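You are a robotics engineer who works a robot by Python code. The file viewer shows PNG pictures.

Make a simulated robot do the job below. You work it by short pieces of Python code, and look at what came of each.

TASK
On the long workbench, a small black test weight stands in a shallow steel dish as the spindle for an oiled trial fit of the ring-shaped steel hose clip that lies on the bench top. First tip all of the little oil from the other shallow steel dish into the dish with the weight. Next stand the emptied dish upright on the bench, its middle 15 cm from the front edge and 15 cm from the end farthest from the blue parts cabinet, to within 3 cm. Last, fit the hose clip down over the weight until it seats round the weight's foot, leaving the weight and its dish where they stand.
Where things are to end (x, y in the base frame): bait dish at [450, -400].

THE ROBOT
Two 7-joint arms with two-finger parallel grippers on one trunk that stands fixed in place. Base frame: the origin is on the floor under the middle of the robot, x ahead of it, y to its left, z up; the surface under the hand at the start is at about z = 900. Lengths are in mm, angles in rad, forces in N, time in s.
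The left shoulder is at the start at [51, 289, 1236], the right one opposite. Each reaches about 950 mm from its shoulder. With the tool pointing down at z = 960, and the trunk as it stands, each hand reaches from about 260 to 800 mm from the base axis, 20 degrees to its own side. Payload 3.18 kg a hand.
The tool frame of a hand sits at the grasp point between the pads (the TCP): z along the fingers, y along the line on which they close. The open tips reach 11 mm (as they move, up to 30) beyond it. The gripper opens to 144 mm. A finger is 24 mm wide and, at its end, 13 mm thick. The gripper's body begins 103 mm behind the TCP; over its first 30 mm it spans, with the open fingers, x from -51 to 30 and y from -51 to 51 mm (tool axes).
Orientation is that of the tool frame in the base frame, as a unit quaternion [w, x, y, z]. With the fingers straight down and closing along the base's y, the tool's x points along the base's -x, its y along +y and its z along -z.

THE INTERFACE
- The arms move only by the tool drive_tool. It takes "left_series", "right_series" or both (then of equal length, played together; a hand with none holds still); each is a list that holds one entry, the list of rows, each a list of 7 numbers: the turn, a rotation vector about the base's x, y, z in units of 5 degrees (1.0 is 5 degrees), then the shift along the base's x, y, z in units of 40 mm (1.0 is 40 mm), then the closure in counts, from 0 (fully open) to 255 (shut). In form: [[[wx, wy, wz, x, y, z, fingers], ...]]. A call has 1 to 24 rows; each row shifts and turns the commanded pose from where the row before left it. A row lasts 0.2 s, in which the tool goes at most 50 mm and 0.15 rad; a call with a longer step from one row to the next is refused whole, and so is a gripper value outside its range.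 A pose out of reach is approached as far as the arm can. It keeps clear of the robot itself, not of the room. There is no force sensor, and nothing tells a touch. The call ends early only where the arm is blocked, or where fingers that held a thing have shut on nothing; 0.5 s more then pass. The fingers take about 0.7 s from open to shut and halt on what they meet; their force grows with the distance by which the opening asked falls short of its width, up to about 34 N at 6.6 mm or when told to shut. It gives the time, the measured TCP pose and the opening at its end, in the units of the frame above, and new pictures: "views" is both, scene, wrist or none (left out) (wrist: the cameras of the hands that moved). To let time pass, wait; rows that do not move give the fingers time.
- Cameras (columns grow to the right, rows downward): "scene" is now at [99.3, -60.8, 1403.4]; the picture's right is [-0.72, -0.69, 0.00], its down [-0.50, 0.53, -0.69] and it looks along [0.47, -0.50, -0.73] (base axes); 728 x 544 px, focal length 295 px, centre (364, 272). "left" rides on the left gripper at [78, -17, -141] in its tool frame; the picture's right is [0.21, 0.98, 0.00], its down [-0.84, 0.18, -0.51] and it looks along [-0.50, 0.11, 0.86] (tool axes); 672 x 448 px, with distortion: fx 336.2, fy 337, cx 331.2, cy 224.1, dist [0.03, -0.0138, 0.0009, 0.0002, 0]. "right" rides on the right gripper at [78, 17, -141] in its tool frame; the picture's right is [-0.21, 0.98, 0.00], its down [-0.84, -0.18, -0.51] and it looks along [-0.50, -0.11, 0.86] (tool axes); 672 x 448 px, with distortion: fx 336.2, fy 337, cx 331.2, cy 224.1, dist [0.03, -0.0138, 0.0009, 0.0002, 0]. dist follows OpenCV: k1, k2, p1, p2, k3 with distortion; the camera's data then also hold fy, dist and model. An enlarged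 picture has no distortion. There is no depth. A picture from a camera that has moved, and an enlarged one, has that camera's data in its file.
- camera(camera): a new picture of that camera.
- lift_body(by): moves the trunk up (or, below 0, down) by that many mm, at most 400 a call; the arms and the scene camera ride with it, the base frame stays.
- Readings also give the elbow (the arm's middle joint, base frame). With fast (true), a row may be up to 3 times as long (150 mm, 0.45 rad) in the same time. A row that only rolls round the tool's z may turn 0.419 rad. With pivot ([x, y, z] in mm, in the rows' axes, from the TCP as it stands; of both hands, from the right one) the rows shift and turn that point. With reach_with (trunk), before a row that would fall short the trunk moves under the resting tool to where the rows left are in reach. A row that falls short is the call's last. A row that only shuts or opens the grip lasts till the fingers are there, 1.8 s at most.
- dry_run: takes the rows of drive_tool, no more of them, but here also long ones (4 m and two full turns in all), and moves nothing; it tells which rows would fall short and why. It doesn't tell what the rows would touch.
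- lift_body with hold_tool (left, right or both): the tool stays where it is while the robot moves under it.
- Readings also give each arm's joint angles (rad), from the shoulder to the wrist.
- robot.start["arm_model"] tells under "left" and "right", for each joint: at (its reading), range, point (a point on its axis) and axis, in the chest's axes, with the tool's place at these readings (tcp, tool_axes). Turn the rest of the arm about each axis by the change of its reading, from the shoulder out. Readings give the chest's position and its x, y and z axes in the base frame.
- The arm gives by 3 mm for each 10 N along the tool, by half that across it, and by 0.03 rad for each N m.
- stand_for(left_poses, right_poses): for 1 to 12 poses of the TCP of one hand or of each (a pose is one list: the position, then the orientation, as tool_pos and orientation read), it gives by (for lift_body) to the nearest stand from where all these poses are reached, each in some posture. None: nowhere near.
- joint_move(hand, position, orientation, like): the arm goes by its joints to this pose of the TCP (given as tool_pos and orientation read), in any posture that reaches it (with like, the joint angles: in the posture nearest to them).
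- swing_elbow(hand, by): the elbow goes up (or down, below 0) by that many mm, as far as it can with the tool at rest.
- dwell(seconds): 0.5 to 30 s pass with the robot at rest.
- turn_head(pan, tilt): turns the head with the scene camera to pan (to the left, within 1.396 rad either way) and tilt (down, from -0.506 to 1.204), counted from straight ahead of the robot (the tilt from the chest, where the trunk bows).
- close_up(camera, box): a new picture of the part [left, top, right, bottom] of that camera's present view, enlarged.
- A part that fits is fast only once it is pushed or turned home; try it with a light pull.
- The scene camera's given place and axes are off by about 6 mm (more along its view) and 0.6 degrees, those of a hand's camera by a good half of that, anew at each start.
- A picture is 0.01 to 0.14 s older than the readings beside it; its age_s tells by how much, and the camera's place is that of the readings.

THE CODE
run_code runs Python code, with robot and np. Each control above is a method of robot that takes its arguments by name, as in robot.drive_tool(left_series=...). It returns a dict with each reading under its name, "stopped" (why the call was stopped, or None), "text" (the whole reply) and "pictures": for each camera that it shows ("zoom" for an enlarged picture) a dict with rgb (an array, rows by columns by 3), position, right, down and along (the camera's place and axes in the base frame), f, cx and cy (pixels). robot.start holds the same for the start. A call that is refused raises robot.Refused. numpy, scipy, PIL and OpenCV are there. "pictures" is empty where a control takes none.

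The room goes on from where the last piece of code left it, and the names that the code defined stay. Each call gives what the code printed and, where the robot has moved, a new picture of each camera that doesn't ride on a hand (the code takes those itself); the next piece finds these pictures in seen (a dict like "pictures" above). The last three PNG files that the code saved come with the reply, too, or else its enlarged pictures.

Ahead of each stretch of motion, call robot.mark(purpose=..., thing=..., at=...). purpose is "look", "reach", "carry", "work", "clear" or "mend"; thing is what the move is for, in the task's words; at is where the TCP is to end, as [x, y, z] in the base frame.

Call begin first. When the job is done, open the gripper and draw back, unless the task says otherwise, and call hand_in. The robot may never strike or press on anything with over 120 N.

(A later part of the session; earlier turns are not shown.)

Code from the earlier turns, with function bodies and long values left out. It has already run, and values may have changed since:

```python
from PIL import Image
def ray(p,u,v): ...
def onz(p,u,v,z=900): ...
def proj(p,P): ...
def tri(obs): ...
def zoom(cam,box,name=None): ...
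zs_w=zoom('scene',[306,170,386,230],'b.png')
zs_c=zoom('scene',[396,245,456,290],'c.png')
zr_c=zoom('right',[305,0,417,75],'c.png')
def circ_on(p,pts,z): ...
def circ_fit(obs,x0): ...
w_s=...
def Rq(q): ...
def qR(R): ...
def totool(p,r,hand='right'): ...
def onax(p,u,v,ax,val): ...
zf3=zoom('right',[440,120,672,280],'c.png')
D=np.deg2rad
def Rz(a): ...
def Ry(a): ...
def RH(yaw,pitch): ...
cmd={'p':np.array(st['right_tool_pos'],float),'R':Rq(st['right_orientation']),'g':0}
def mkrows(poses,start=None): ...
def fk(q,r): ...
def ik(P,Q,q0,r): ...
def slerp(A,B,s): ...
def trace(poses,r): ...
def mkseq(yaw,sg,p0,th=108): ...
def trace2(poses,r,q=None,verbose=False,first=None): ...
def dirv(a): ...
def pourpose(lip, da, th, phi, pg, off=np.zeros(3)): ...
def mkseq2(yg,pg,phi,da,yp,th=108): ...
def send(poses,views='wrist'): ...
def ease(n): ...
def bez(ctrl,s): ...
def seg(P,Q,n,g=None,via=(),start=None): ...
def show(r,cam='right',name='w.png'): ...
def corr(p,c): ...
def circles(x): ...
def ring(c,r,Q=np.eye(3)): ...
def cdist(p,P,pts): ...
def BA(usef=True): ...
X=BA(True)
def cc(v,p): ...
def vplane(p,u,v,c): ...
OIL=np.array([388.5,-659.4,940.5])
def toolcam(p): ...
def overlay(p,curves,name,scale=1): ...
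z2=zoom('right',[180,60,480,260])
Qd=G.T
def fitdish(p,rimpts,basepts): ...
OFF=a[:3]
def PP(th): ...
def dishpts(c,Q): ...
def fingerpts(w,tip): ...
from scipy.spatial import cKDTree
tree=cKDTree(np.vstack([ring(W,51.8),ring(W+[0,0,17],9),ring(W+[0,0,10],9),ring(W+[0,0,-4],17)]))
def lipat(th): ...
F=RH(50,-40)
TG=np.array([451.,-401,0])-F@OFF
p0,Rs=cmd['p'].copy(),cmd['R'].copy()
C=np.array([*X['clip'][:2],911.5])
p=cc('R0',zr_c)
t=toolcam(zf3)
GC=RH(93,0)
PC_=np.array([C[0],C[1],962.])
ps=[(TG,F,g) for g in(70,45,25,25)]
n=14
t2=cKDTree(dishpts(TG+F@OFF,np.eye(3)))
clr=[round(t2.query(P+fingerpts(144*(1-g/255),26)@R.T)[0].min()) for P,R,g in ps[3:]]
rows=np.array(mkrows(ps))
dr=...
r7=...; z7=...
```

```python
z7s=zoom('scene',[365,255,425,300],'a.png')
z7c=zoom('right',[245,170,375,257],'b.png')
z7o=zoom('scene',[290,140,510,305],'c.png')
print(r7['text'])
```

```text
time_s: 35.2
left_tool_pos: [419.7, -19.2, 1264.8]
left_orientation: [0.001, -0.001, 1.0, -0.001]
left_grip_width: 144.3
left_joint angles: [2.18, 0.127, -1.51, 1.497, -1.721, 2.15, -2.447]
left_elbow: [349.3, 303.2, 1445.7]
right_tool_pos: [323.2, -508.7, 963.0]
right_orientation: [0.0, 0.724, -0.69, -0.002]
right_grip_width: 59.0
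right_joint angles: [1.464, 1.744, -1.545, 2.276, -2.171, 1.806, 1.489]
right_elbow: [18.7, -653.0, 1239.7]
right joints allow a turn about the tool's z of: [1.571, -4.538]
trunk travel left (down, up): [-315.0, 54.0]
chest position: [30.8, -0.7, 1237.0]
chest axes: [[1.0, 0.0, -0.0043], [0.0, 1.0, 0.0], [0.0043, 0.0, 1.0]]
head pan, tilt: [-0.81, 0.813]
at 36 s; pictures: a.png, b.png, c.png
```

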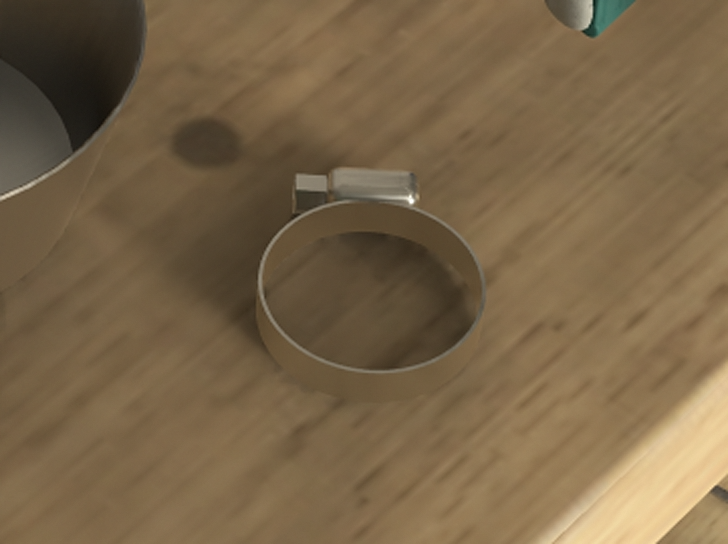

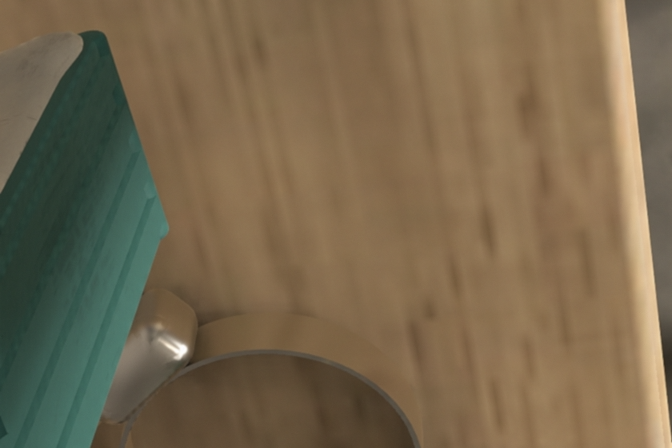

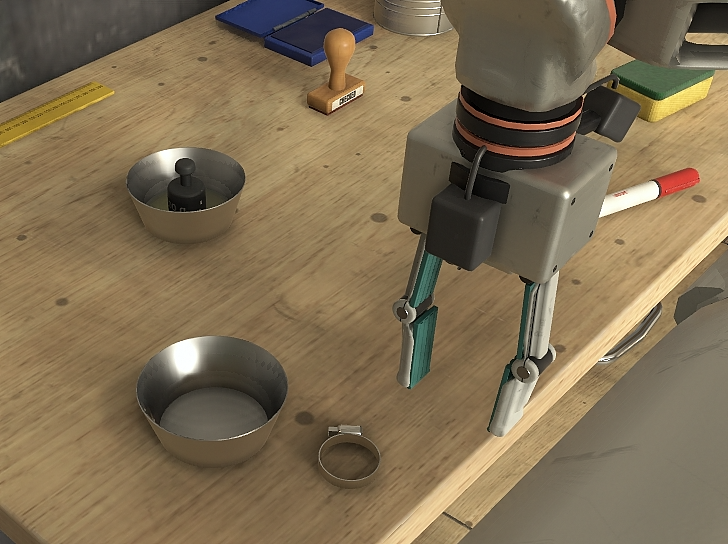

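```python
R7b=robot.camera(camera='right')['pictures']['right'];Image.fromarray(R7b['rgb']).save('w.png')
z7c=zoom('right',[235,205,365,292],'b.png')
z7d=zoom('scene',[315,230,395,290],'a.png')
c2_s=[(260,285),(272,243),(310,212),(365,201),(420,212),(465,245),(485,293),(472,335),(435,362),(380,372),(320,359),(277,324)]
print(circ_on(corr(z7s,X['scene']),c2_s,911.5))
```

```text
(array([ 355.5 , -435.76,   21.11]), np.float64(0.4899580167566562))
at 36 s; pictures: w.png, b.png, a.png
```

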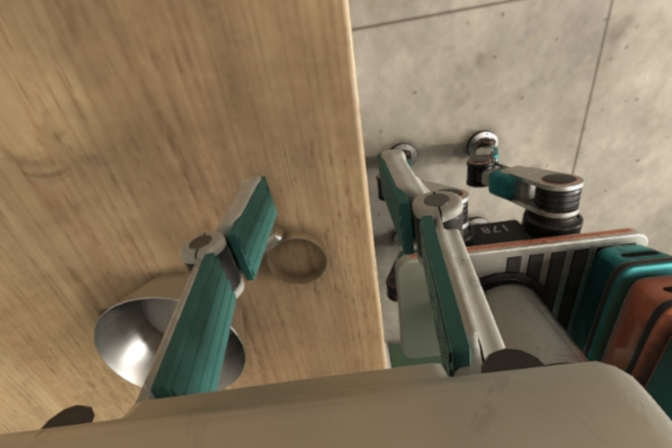

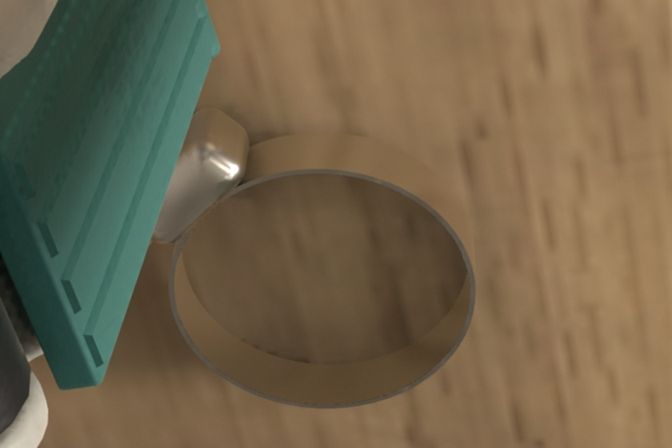

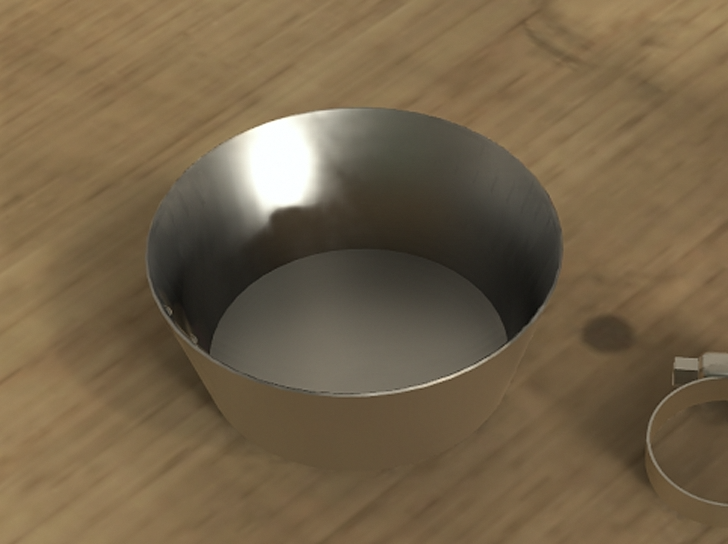

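```python
c2_r=[(171,290),(180,245),(250,182),(325,171),(400,189),(455,235),(474,295),(455,350),(400,393),(325,407),(250,391),(192,345)]
def cmdcam(p,P=None,R=None):
    P=cmd['p'] if P is None else P;R=cmd['R'] if R is None else R
    t=toolcam(p);t['position']=P+R@t['position']
    for k in('right','down','along'):t[k]=R@t[k]
    return t
pr=corr(z7c,X['right']);psn=corr(z7s,X['scene']);pc=cmdcam(z7c)
for z in(909,910.5,912):print(z,circ_on(pr,c2_r,z),circ_on(pc,c2_r,z),circ_on(psn,c2_s,z))
print(circ_fit([(pr,c2_r),(psn,c2_s)],[355,-436,911,21]))
C2=np.array([355.5,-435.8,911.5])
for n,uv,z in[('h1',(332,180),911.5),('h2',(414,183),911.5),('hc',(373,181),911.5),('head',(296,175),910)]:
    d=onz(psn,*uv,z)-C2;print(n,d,np.rad2deg(np.arctan2(d[1],d[0])),np.linalg.norm(d[:2]))
print('dish',circ_on(corr(z7d,X['scene']),[(146,255),(175,182),(255,126),(360,107),(460,126),(535,178),(563,245),(535,320),(460,374),(355,397),(250,377),(175,325)],942))
t=toolcam(z7)
print('pad ends',onax(t,520,206,1,29.5),onax(t,160,277,1,-29.5),onax(t,199,400,1,-29.5))
print('tip by scene',tri([(psn,594,37),(corr(z7,X['right']),199,400)]))
```

```text
909 (array([ 353.56, -436.98,   21.01]), np.float64(0.3427848359562127)) (array([ 354.73, -438.98,   20.82]), np.float64(0.3719578948652824)) (array([ 356.8 , -437.65,   21.21]), np.float64(0.49244763436944083))
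910.5 (array([ 353.2 , -438.08,   20.85]), np.float64(0.34015495341814983)) (array([ 354.38, -440.07,   20.66]), np.float64(0.36908902318512204)) (array([ 356.02, -436.52,   21.15]), np.float64(0.49095386379615036))
912 (array([ 352.84, -439.18,   20.68]), np.float64(0.3375250706585966)) (array([ 354.02, -441.16,   20.5 ]), np.float64(0.366220151574435)) (array([ 355.24, -435.39,   21.08]), np.float64(0.4894600932228066))
(array([ 354.85, -437.32,  909.83,   21.08]), np.float64(1.761981224028343))
h1 [ 22.73 -15.69   0.  ] -34.614882205125895 27.61313396811923
h2 [ 10.78 -25.71   0.  ] -67.25179822098022 27.883575382264816
hc [ 16.83 -20.81   0.  ] -51.02308472047277 26.76308077722671
head [ 29.47 -13.19  -1.5 ] -24.120379669123313 32.28674077147352
dish (array([ 450.45, -399.96,   51.84]), np.float64(0.5083952631373521))
pad ends [11.69 29.5  20.13] [ 10.45 -29.5   23.18] [-12.6  -29.5   22.44]
tip by scene (array([ 350.95, -492.68,  938.23]), [np.float64(0.08699393949763162), np.float64(0.08699393949761262)])
at 36 s; pictures: none, as the robot has not moved
```

```python
C2=np.array([354.7,-437.5,929.5]);GC=RH(143,0)
A=C2+[0,0,17]
n=9;ps=[];p0,Rs=cmd['p'].copy(),cmd['R'].copy()
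for i,s in enumerate(ease(n)):
    u=min(1,(i+1)/8);u=0.5*u+0.5*u*u*(3-2*u)
    ps.append((bez([p0,A+[-4,-8,14],A],s),slerp(Rs,GC,u),150+9*u))
t2=cKDTree(dishpts(np.array([450.4,-400,941.]),np.eye(3)))
clr=[round(t2.query(P+fingerpts(144*(1-g/255),28)@R.T)[0].min()) for P,R,g in ps+[(C2+[0,0,8],GC,159),(C2,GC,159)]];print(clr)
dr=robot.dry_run(right_series=[mkrows(ps+[(C2,GC,150),(C2+[0,0,90],GC,150),([650,-570,1010],GC,150),([650,-570,930],GC,150),([650,-570,1060],GC,150)])])['text'];print(dr)
if 'every row' in dr and min(clr)>=6:
    robot.mark(purpose='reach',thing='hose clip',at=C2.tolist())
    r8=send(ps);R8=show(r8)
    z8s=zoom('scene',[355,235,445,302],'a.png')
    z8=zoom('right',[235,115,415,235],'b.png')
```

```text
[67, 54, 41, 30, 19, 11, 8, 9, 8, 8, 8]
every row is in reach
t 37.8 stopped None pos [355.1, -436.3, 946.6] err [0.4 1.2 0.1] [0.07 0.22 0.17] w 53.3 q [1.382, 1.529, -1.501, 2.311, -2.218, 1.796, 0.869] elbow [97.0, -650.2, 1229.9] chest [30.8, -0.7, 1237.0]
at 38 s; pictures: scene, w.png, a.png, b.png
```

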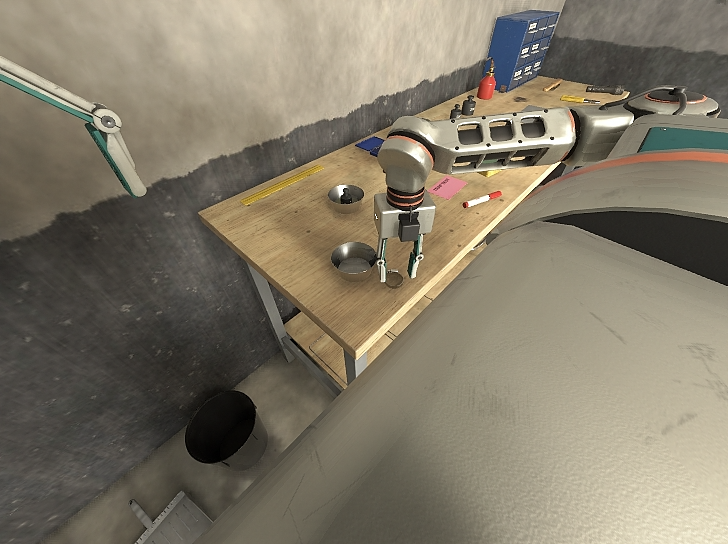

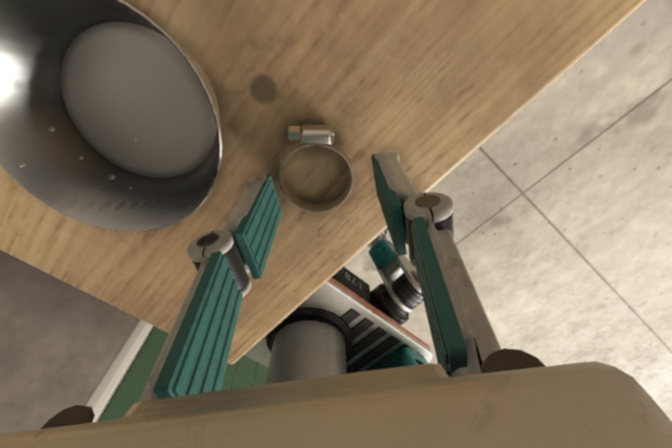

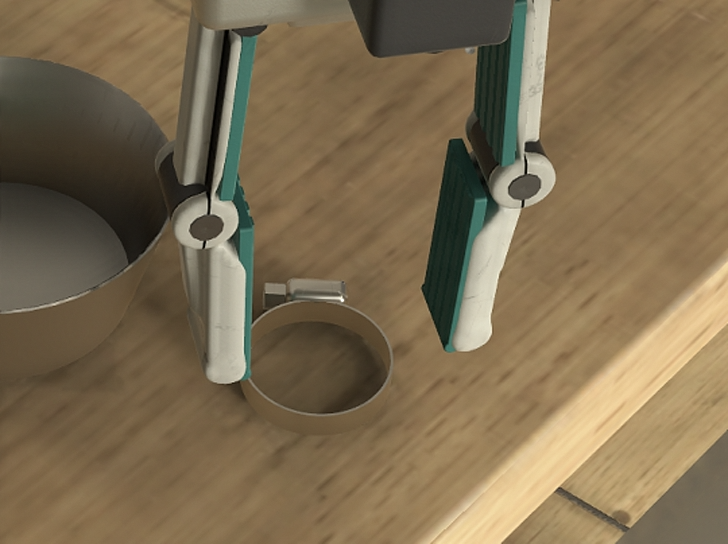

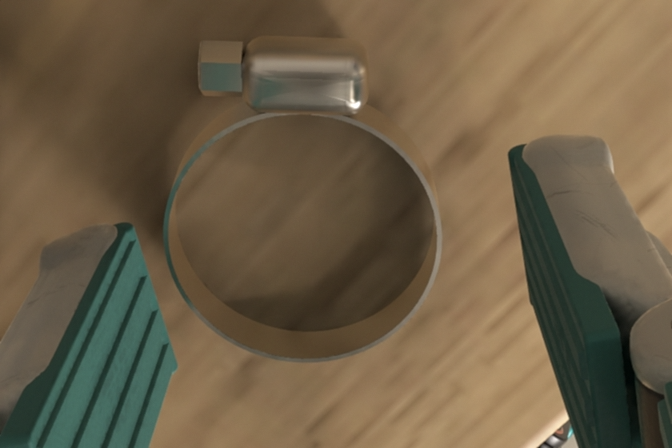

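```python
t=toolcam(z8)
c3=[(166,228),(185,167),(240,123),(300,114),(370,129),(420,173),(440,235),(425,292),(375,343),(310,360),(240,345),(185,295)]
for z in(34,36,38):print(z,circ_on(t,c3,z))
print('pad ends',onax(t,509,152,1,26.65),onax(t,531,302,1,26.65),onax(t,133,226,1,-26.65),onax(t,177,368,1,-26.65))
print('by x',onax(t,509,152,0,11.3),onax(t,133,226,0,11.3))
s=corr(z8s,X['scene']);r_=corr(z8,X['right'])
print(tri([(s,445,349),(r_,531,302)]),tri([(s,422,288),(r_,509,152)]),tri([(s,250,377),(r_,177,368)]))
print(circ_fit([(r_,c3),(psn,c2_s)],[355,-436,911,21]))
```

```text
34 (array([-1.18, -5.22, 20.33]), np.float64(0.5773537970666425))
36 (array([-2.  , -5.49, 20.56]), np.float64(0.5839341116863146))
38 (array([-2.82, -5.77, 20.79]), np.float64(0.5905144203255119))
pad ends [10.54 26.65 23.22] [-13.28  26.65  24.82] [ 10.3  -26.65  23.62] [-12.61 -26.65  23.  ]
by x [11.3  26.55 21.14] [ 11.3  -25.9   20.88]
(array([ 327.15, -449.9 ,  923.25]), [np.float64(0.5776634285617738), np.float64(0.5776634285616398)]) (array([ 345.63, -463.83,  923.34]), [np.float64(0.6171903832217959), np.float64(0.617190383221865)]) (array([ 359.18, -406.6 ,  922.6 ]), [np.float64(0.9308479462578271), np.float64(0.9308479462578747)])
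(array([ 354.61, -432.89,  914.56,   20.55]), np.float64(1.3753486421545276))
at 38 s; pictures: none, as the robot has not moved
```

```python
c3s=[(244,352),(256,320),(285,304),(315,301),(355,310),(383,333),(393,362),(382,392),(355,410),(322,415),(282,406),(254,383)]
for z in(909,910.5,912):print(z,circ_on(s,c3s,z),circ_on(r_,c3,z))
print(circ_fit([(r_,c3),(s,c3s)],[355,-436,911,21]))
z8b=zoom('right',[235,115,415,235],'b.png')
z8t=zoom('scene',[365,255,425,300],'a.png')
print(z8t['position'],z7s['position'],z8t['along'],z7s['along'])
```

```text
909 (array([ 358.46, -434.54,   21.2 ]), np.float64(0.6221195269869497)) (array([ 353.96, -430.37,   20.77]), np.float64(0.5686993883997395))
910.5 (array([ 357.68, -433.42,   21.13]), np.float64(0.6202324159123727)) (array([ 354.33, -430.91,   20.6 ]), np.float64(0.5639289013624946))
912 (array([ 356.9 , -432.3 ,   21.07]), np.float64(0.6183453047804264)) (array([ 354.71, -431.44,   20.43]), np.float64(0.5591584143661379))
(array([ 355.6 , -431.58,  913.44,   20.64]), np.float64(1.3488832282530971))
[  99.3  -60.8 1403.3] [  99.3  -60.9 1403.3] [ 0.47 -0.5  -0.73] [ 0.47 -0.5  -0.73]
at 38 s; pictures: b.png, a.png
```

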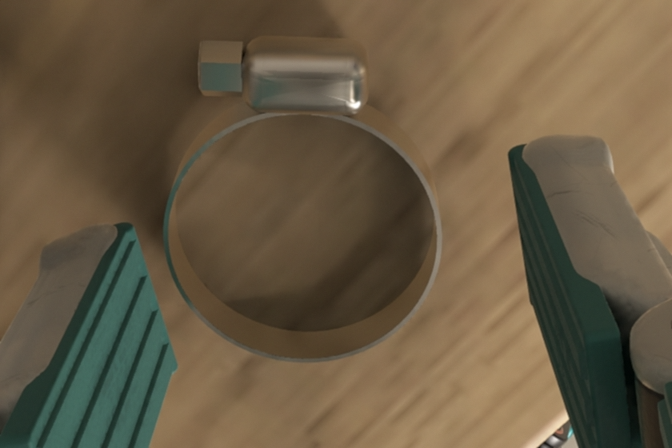

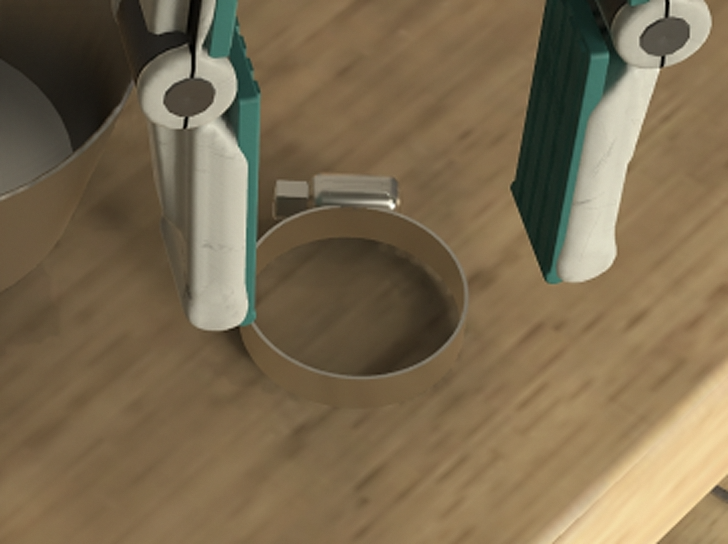

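```python
C3=np.array([354.7+2.8,-437.5+4.5,930.2])
ps=seg(C3,GC,5,g=166,via=[C3+[0,0,14]])
print([round(t2.query(P+fingerpts(144*(1-g/255),28)@R.T)[0].min()) for P,R,g in ps])
ps+=[(C3,GC,g) for g in(166,178,195,195)]
robot.mark(purpose='reach',thing='hose clip',at=C3.tolist())
r9=send(ps);R9=show(r9)
z9s=zoom('scene',[365,255,425,300],'a.png')
z9=zoom('right',[235,125,415,245],'b.png')
```

```text
[8, 6, 6, 6, 6]
t 40.3 stopped None pos [356.9, -431.3, 929.4] err [-0.6  1.7 -0.8] [0.07 0.22 0.02] w 40.1 q [1.347, 1.508, -1.518, 2.302, -2.236, 1.749, 0.908] elbow [102.3, -648.6, 1225.9] chest [30.8, -0.7, 1237.0]
at 40 s; pictures: scene, w.png, a.png, b.png
```

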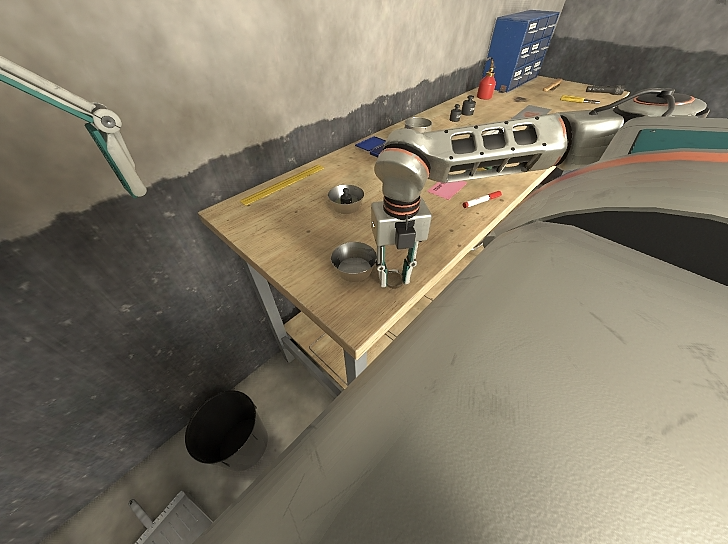

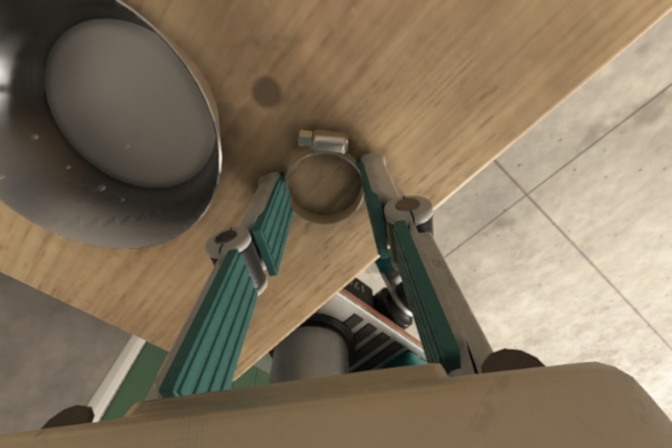

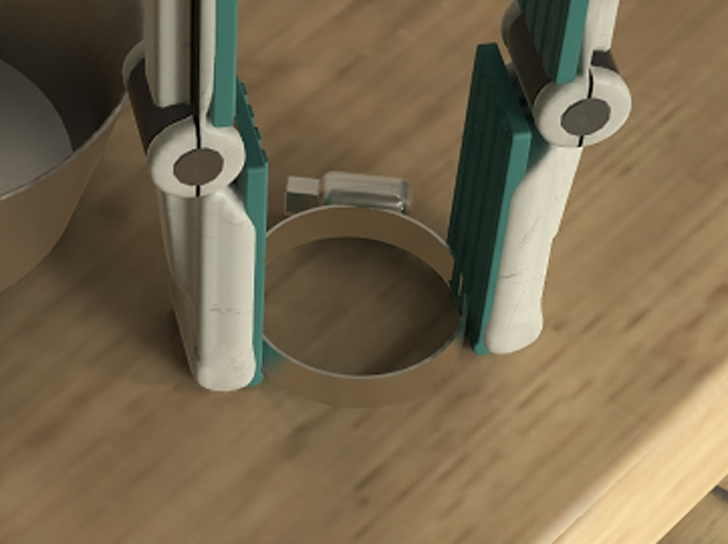

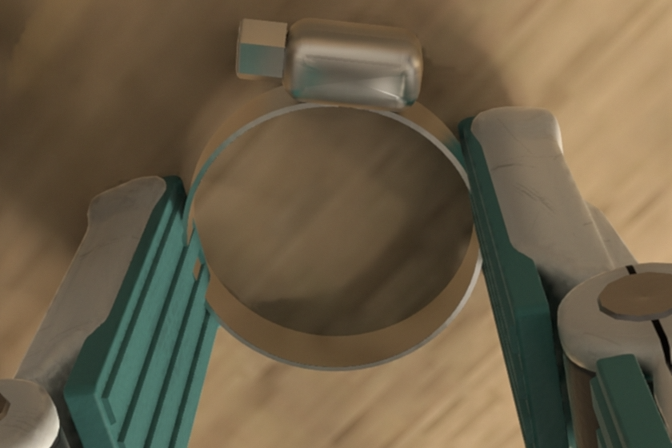

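```python
c4=[(185,222),(203,163),(260,117),(325,104),(395,116),(445,150),(472,197),(472,285),(425,340),(335,368),(270,357),(225,328)]
t=toolcam(z9)
for z in(18,20,22):print(z,circ_on(t,c4,z))
OC=np.r_[circ_on(t,c4,20)[0][:2],20]
WT=np.array([650.5,-569.5,1000.])-GC@np.r_[OC[:2],0]
ps=seg(WT,GC,17,via=[C3+[0,0,70],C3+[0,0,110],C3+[60,-40,100],WT+[0,0,25]])
fp=np.vstack([fingerpts(40,28),ring([0,0,29],21)[::10],[[30,-10,29],[30,5,29]]])
clr=[round(t2.query(P+fp@R.T)[0].min()) for P,R,g in ps];clr2=[round(tree.query(P+fp@R.T)[0].min()) for P,R,g in ps];print(clr,clr2)
print(np.linalg.norm(np.array(mkrows(ps))[:,3:6],axis=1)*40)
dr=robot.dry_run(right_series=[mkrows(ps)])['text'];print(dr)
if 'every row' in dr and min(clr+clr2)>=8:
    robot.mark(purpose='carry',thing='hose clip',at=WT.tolist())
    r10=send(ps);R10=show(r10)
    z10s=zoom('scene',[306,155,386,215],'a.png')
    z10=zoom('right',[215,95,425,235],'b.png')
```

```text
18 (array([-1.01, -0.44, 20.44]), np.float64(0.39408262738106004))
20 (array([-1.91, -0.68, 20.7 ]), np.float64(0.3990247436104859))
22 (array([-2.81, -0.92, 20.95]), np.float64(0.4039668713920648))
[10, 10, 10, 12, 22, 34, 45, 52, 56, 65, 94, 130, 161, 182, 191, 194, 194] [243, 241, 240, 238, 234, 225, 209, 182, 146, 103, 64, 46, 26, 21, 19, 17, 16]
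[ 3.46  9.48 13.78 16.08 16.73 17.56 21.71 30.01 39.82 47.66 50.56 46.93
 37.3  24.42 12.33  4.6   1.25]
every row is in reach
Traceback (most recent call last):
  File "code30", line 14, in <module>
    r10=send(ps);R10=show(r10)
  File "code10", line 7, in send
    r=robot.drive_tool(right_series=[rows],**kw)
Refused: row 11 steps farther than a row can; nothing moved
at 40 s; pictures: scene
```

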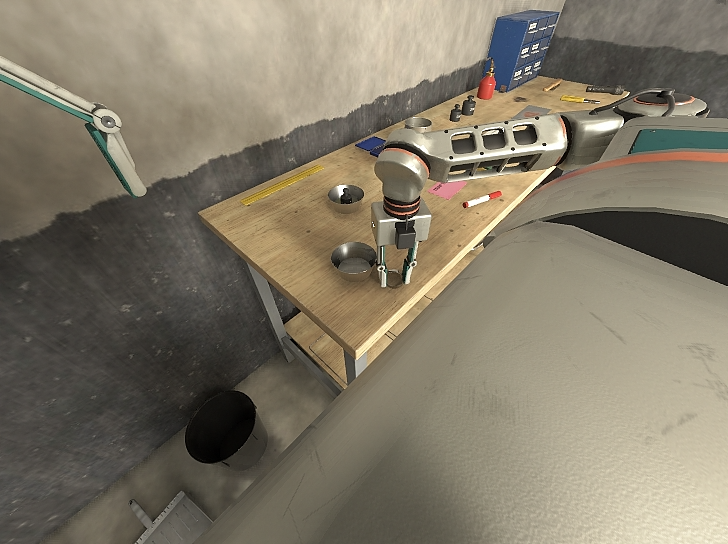

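```python
ps=seg(WT,GC,20,via=[C3+[0,0,70],C3+[0,0,110],C3+[60,-40,100],WT+[0,0,25]])
robot.mark(purpose='carry',thing='hose clip',at=WT.tolist())
r10=send(ps);R10=show(r10)
z10s=zoom('scene',[306,155,386,215],'a.png')
z10=zoom('right',[215,95,425,235],'b.png')
```

```text
t 44.8 stopped None pos [651.4, -570.4, 1000.8] err [-0.22  0.79  0.8 ] [-0.11  0.04  0.17] w 40.1 q [1.59, 0.845, -1.545, 0.85, -2.231, 1.96, 0.009] elbow [316.6, -538.6, 1242.6] chest [30.9, -0.6, 1237.0]
at 45 s; pictures: scene, w.png, a.png, b.png
```

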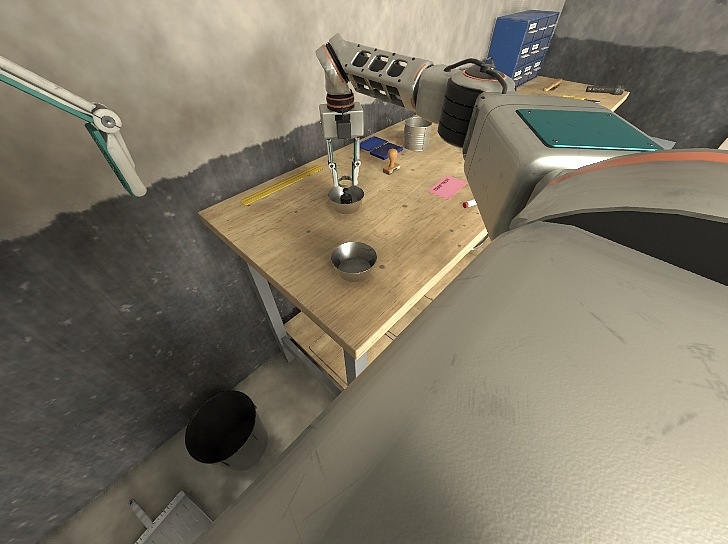

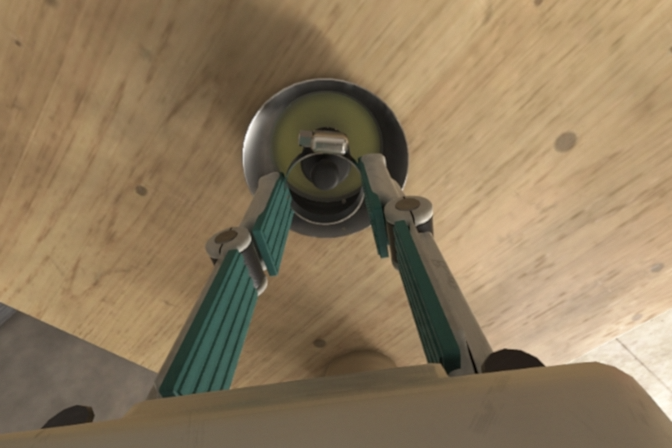

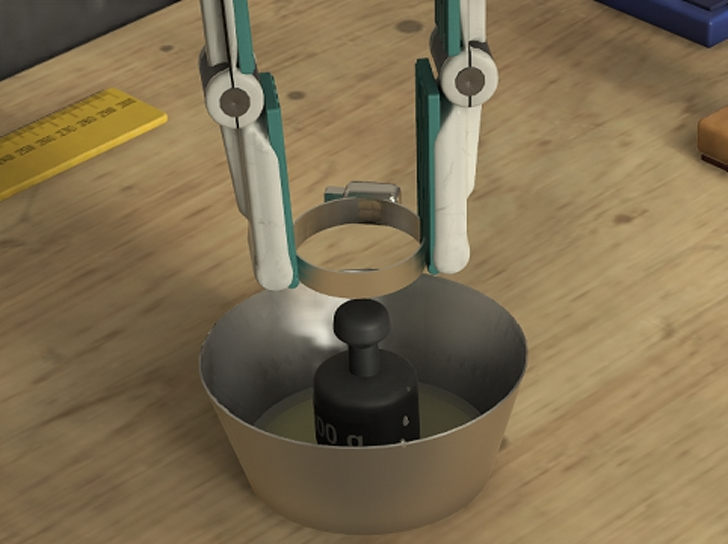

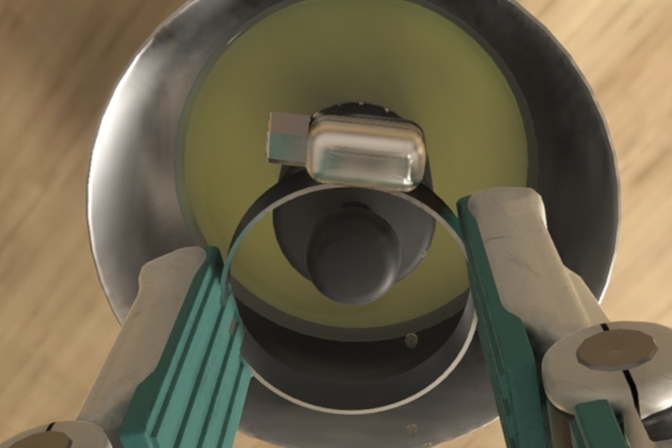

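```python
t=toolcam(z10)
c5=[(222,285),(240,236),(290,198),(345,187),(405,198),(447,226),(467,265),(470,335),(430,387),(352,412),(290,399),(255,373)]
rim5=[(87,200),(105,108),(145,45),(190,2),(525,5),(580,72),(612,145),(621,210),(605,290),(120,325),(98,272),(490,446)]
for z in(19,20,21):print('clip',z,circ_on(t,c5,z))
for z in(58,59,60,61):print('rim',z,circ_on(t,rim5,z))
kn=[(307,258),(322,220),(355,208),(388,224),(400,258),(385,292),(352,305),(320,291)]
for z in(46,48,50):print('knob',z,circ_on(t,kn,z))
bd=[(273,215),(282,252),(303,276),(400,280),(425,252),(435,222)]
for z in(66,68,70):print('body',z,circ_on(t,bd,z))
s=corr(z10s,X['scene']);r_=corr(z10,X['right'])
c5s=[(296,235),(308,212),(335,200),(360,197),(395,204),(418,221),(422,240),(405,259),(362,270),(320,264),(303,252)]
rim5s=[(u,v+136) for u,v in w_s if v>170]
a=circ_fit([(s,c5s),(r_,c5)],[650,-570,980,21]);b=circ_fit([(s,rim5s),(r_,rim5)],[650,-570,940,52]);print(a,b)
print('knob',tri([(s,361.5,323),(r_,353.5,257)]))
```

```text
clip 19 (array([-1.67, -0.5 , 20.44]), np.float64(0.4311743561283343))
clip 20 (array([-2.12, -0.62, 20.56]), np.float64(0.43386114428045985))
clip 21 (array([-2.57, -0.74, 20.69]), np.float64(0.4365479366713565))
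rim 58 (array([-6.42, -0.95, 52.63]), np.float64(2.689912273781495))
rim 59 (array([-6.81, -1.05, 52.9 ]), np.float64(2.703396795202856))
rim 60 (array([-7.2 , -1.15, 53.16]), np.float64(2.7168815220375038))
rim 61 (array([-7.58, -1.25, 53.43]), np.float64(2.730366175963283))
knob 46 (array([-4.45, -0.79,  9.19]), np.float64(0.5930980593783399))
knob 48 (array([-5.25, -1.  ,  9.29]), np.float64(0.5994251585408534))
knob 50 (array([-6.05, -1.21,  9.39]), np.float64(0.6057522407887337))
body 66 (array([-4.34, -1.02, 16.34]), np.float64(0.1372251892962275))
body 68 (array([-5.07, -1.21, 16.5 ]), np.float64(0.1385479677708581))
body 70 (array([-5.79, -1.39, 16.66]), np.float64(0.13987075473214716))
(array([ 650.46, -570.13,  984.04,   20.32]), np.float64(1.740551089945786)) (array([ 647.16, -566.67,  944.81,   51.74]), np.float64(3.0235867128530174))
knob (array([ 648.16, -567.5 ,  955.21]), [np.float64(0.18227102977418108), np.float64(0.1822710297740641)])
at 45 s; pictures: none, as the robot has not moved
```

```python
for z in(58,60):print('rim',z,circ_on(t,rim5[:-1],z))
W2=WT+GC@np.array([-3.1,-0.55,0]);W2[2]=968
robot.mark(purpose='work',thing='hose clip down over the weight',at=[float(W2[0]),float(W2[1]),931.])
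r11=send(seg(W2,GC,7,via=[W2+[0,0,24]]));R11=show(r11)
z11s=zoom('scene',[306,155,386,215],'a.png')
z11=zoom('right',[215,95,425,235],'b.png')
```

```text
rim 58 (array([-4.58, -0.86, 51.81]), np.float64(0.5664745845148289))
rim 60 (array([-5.33, -1.06, 52.33]), np.float64(0.5721541001126269))
t 46.5 stopped None pos [648.9, -567.2, 968.7] err [-0.57  1.69  0.7 ] [-0.11  0.04  0.17] w 40.1 q [1.525, 0.853, -1.52, 0.874, -2.213, 1.895, 0.058] elbow [314.2, -539.4, 1224.6] chest [30.8, -0.7, 1237.0]
at 46 s; pictures: scene, w.png, a.png, b.png
```

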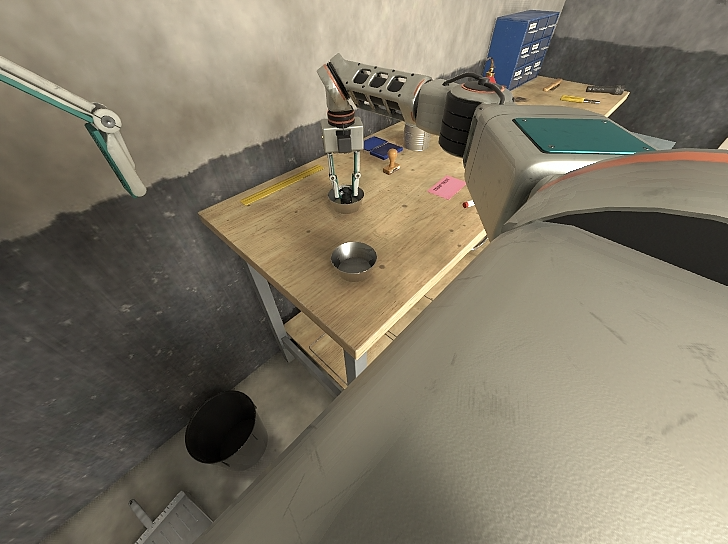

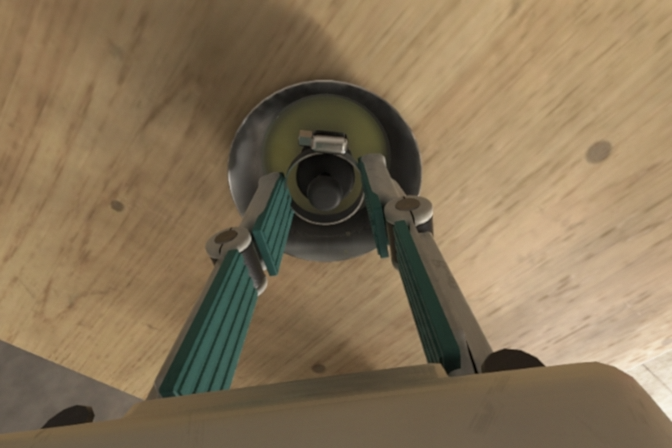

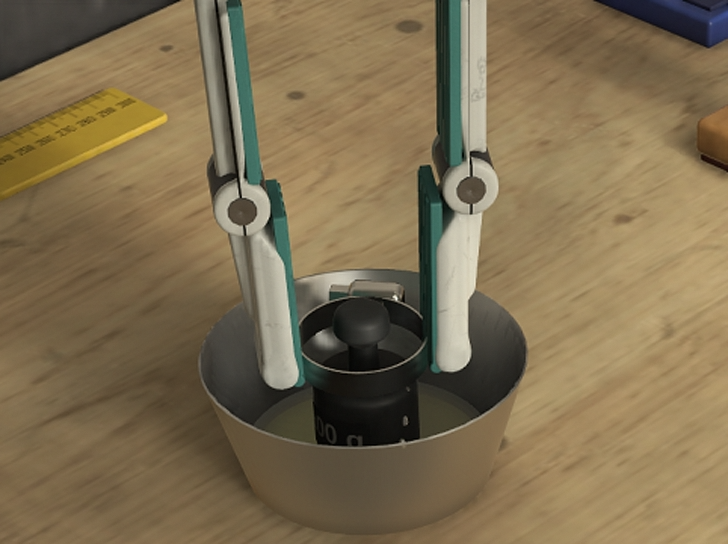

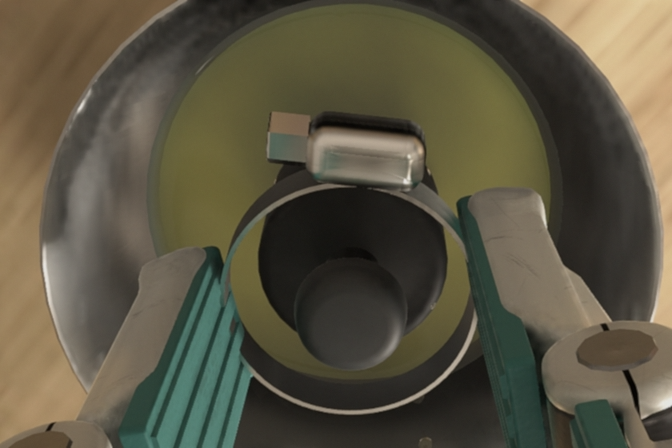

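```python
t=toolcam(z11)
kn=circ_on(t,[(295,314),(312,273),(352,257),(392,274),(408,314),(391,354),(351,370),(311,354)],16)
bd=circ_on(t,[(258,258),(268,300),(293,330),(410,331),(437,297),(447,262)],36)
rm=circ_on(t,[(40,250),(58,145),(105,62),(170,7),(540,10),(610,85),(650,170),(663,250),(60,345),(85,388)],26)
print(kn,bd,rm)
e=(kn[0][:2]+bd[0][:2])/2-np.array([-2.12,-0.62]);print(e)
if np.linalg.norm(e)<1.3:
    W3=W2+GC@np.r_[e*0.6,0];W3[2]=931.8
    r12=send(seg(W3,GC,10)+[(W3,GC,195)]);R12=show(r12)
    z12s=zoom('scene',[306,155,386,215],'a.png')
    z12=zoom('right',[215,115,425,255],'b.png')
```

```text
(array([-2.09, -0.07,  9.59]), np.float64(0.5198815070345546)) (array([-1.82, -0.3 , 16.63]), np.float64(0.21358921473563441)) (array([-1.09, -0.01, 51.86]), np.float64(0.4127876157171926))
[0.17 0.44]
t 48.7 stopped None pos [650.1, -567.8, 934.3] err [0.7  1.36 2.5 ] [-0.11  0.04  0.17] w 40.1 q [1.457, 0.848, -1.499, 0.864, -2.194, 1.824, 0.086] elbow [311.1, -541.0, 1207.1] chest [30.5, -0.5, 1237.1]
at 49 s; pictures: scene, w.png, a.png, b.png
```

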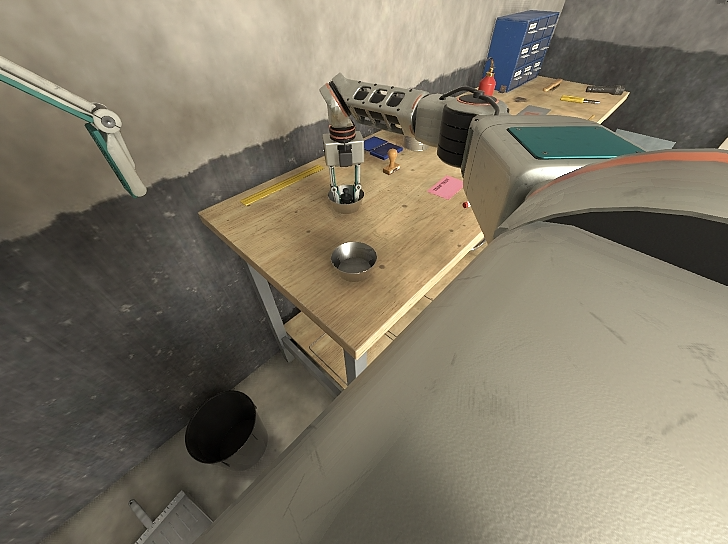

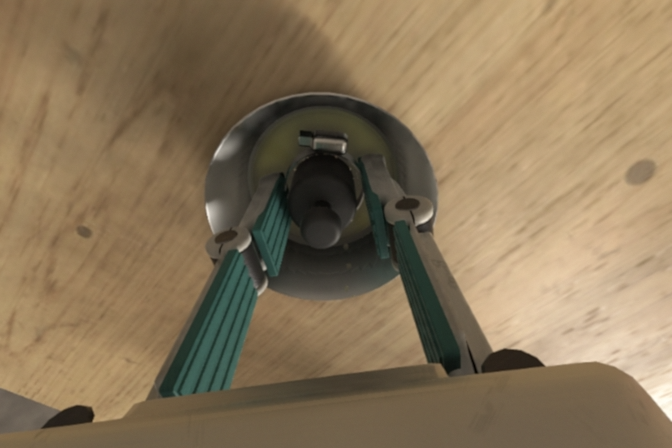

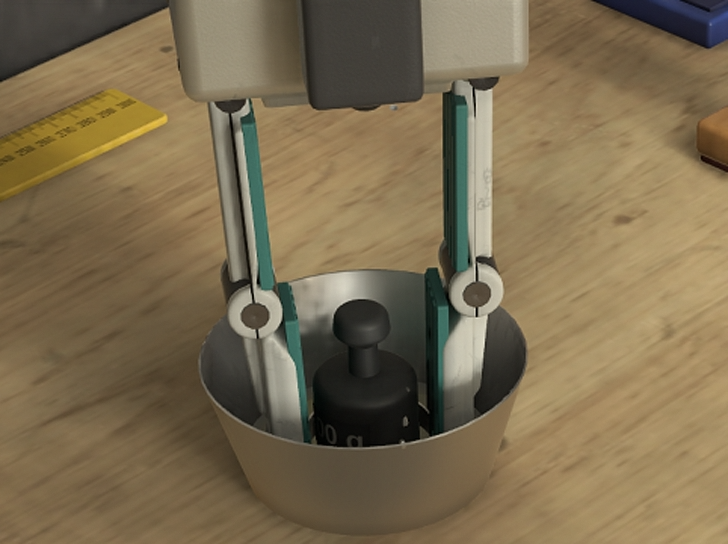

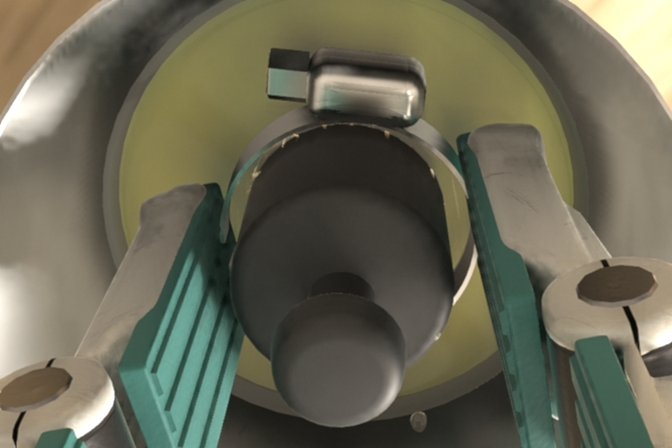

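```python
z12b=zoom('right',[160,85,490,305])
t=toolcam(z12b)
tR=toolcam(R12)
pts=[(205,195),(222,143),(265,105),(322,92),(380,108),(420,147),(438,200),(375,290),(328,300),(280,291)]
for z in(-6,-8,-10):print(z,circ_on(tR,pts,z))
t12=toolcam(z12)
for z in(-20,-18,-16):print('knob',z,circ_on(t12,[(271,360),(291,311),(339,292),(386,312),(406,360),(386,408),(338,427),(290,408)],z))
for z in(0,2,4):print('body',z,circ_on(t12,[(231,280),(240,325),(268,362),(410,364),(442,328),(453,285)],z))
overlay(t,[ring([-1.5,-1,-8],51.8)],'a.png')
print(fk(r11['right_joint angles'],r11)[0],fk(r12['right_joint angles'],r12)[0],fk(r9['right_joint angles'],r9)[0])
```

```text
-6 (array([-1.89, -1.02, 52.45]), np.float64(0.860216476018671))
-8 (array([-0.82, -0.73, 51.67]), np.float64(0.8475177709113737))
-10 (array([ 0.25, -0.44, 50.9 ]), np.float64(0.8348188595122039))
knob -20 (array([-0.86, -0.9 ,  9.69]), np.float64(0.8388783886655222))
knob -18 (array([-2.04, -1.22,  9.85]), np.float64(0.8526894135808245))
knob -16 (array([-3.21, -1.54, 10.01]), np.float64(0.8665004776925613))
body 0 (array([-0.9 , -1.07, 16.36]), np.float64(0.24956446891561512))
body 2 (array([-1.91, -1.34, 16.59]), np.float64(0.25309239703907593))
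body 4 (array([-2.93, -1.62, 16.82]), np.float64(0.2566202883150126))
[ 650.05 -567.48  969.51] [ 648.51 -568.06  934.49] [ 356.87 -433.04  931.01]
at 49 s; pictures: a.png
```

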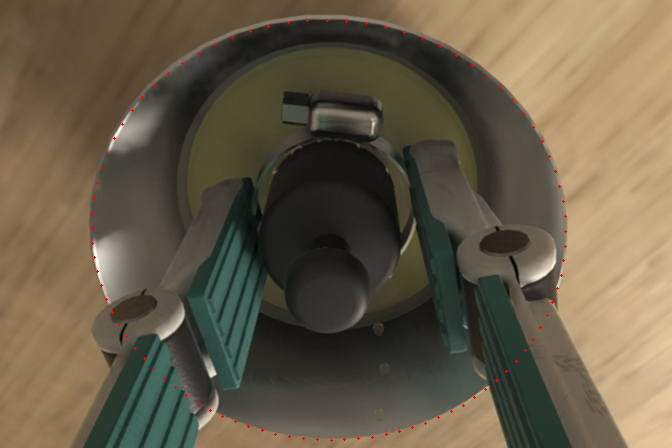

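```python
END=np.array([615.,-555,1085])
robot.mark(purpose='clear',thing='hose clip',at=END.tolist())
ps=[(W3+[0,0,0.8],GC,173),(W3+[0,0,1.2],GC,173),(W3+[0,0,1.5],GC,173),(W3+[0,0,1.8],GC,173)]
r=send(ps,views=None)
if r['right_grip_width']>44:
    s0=cmd['p'].copy();ps=[]
    for s in ease(14):
        z=s0[2]+(END[2]-s0[2])*s
        u=np.clip((z-985)/(END[2]-985),0,1)
        P=np.r_[s0[:2]+(END[:2]-s0[:2])*u*u,z]
        ps.append((P,GC,173*(1-np.clip((z-1000)/(END[2]-1000),0,1))))
    dr=robot.dry_run(right_series=[mkrows(ps)])['text'];print(dr)
    if 'every row' in dr:
        r13=send(ps);R13=r13['pictures']['right']
        u,v=proj(R13,[650,-569,920])[0]
        z13=zoom('right',[u-90,max(0,v-60),u+90,max(0,v-60)+120],'b.png')
        z13s=zoom('scene',[306,170,386,230],'a.png')
        z13o=zoom('scene',[230,100,540,332],'c.png')
```

```text
t 50.1 stopped None pos [649.0, -567.5, 933.1] err [-0.4   1.66 -0.5 ] [0.   0.   0.17] w 46.5 q [1.457, 0.848, -1.499, 0.862, -2.192, 1.824, 0.084] elbow [311.1, -541.0, 1207.1] chest [30.8, -0.7, 1237.0]
every row is in reach
t 53.3 stopped None pos [612.8, -554.9, 1083.7] err [-2.2  0.1 -1.3] [-0.14 -0.07  0.17] w 143.9 q [1.768, 0.958, -1.606, 1.098, -2.276, 2.147, 0.042] elbow [282.0, -568.5, 1282.3] chest [30.8, -0.7, 1237.0]
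at 53 s; pictures: scene, b.png, a.png, c.png
```

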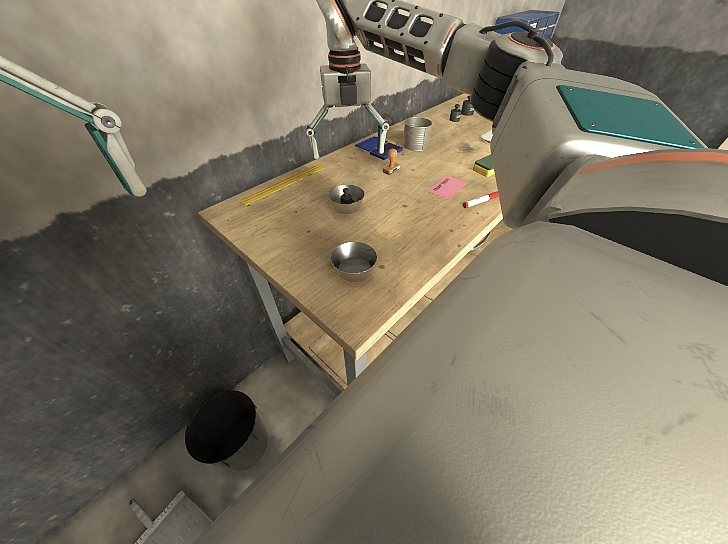

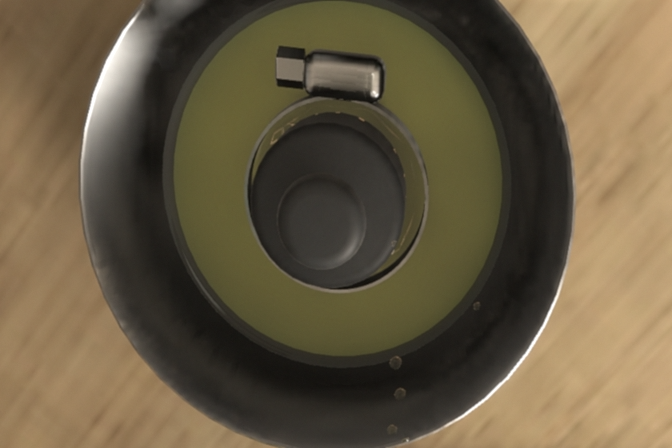

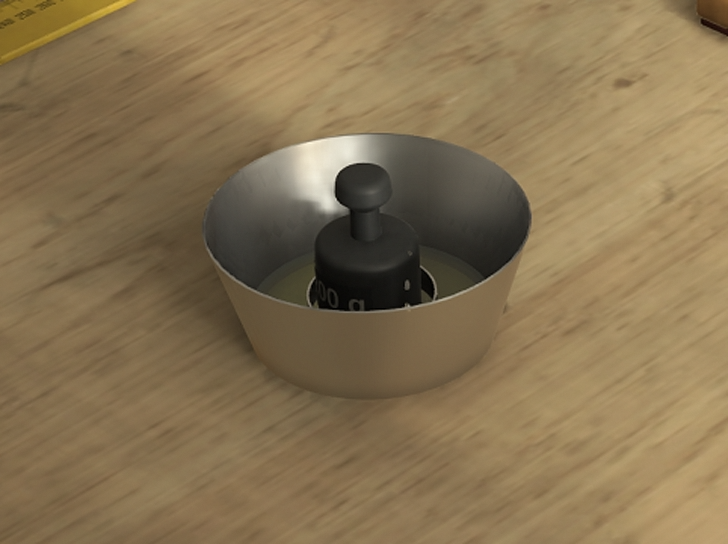

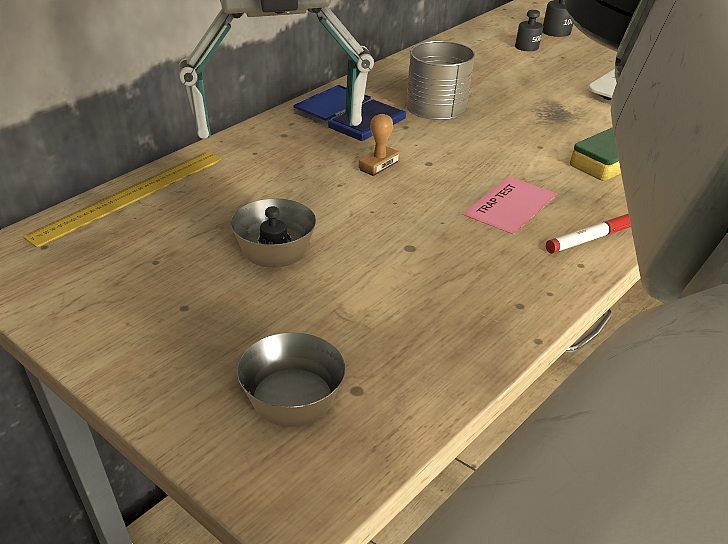

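```python
s=corr(z13s,X['scene'])
print('weight dish now',circ_on(s,[(203,229),(224,184),(284,147),(369,133),(454,146),(531,222),(509,266),(444,300),(359,311),(284,302)],942),'before',circ_on(corr(zs_w,X['scene']),w_s,942))
so=corr(z13o,X['scene'])
d=circ_on(so,[(237,370),(255,342),(292,333),(330,343),(345,368),(329,396),(291,407),(254,397)],942);print('emptied',d,'from corner',d[0][:2]-[302.5,-253.6])
```

```text
weight dish now (array([ 649.33, -570.76,   51.82]), np.float64(0.7874802752444054)) before (array([ 650.42, -569.83,   51.69]), np.float64(0.8812545982137294))
emptied (array([ 450.73, -400.07,   51.97]), np.float64(0.8834584089804025)) from corner [ 148.23 -146.47]
at 53 s; pictures: none, as the robot has not moved
```

Request:
hand_in()

```text
Handed in.
```

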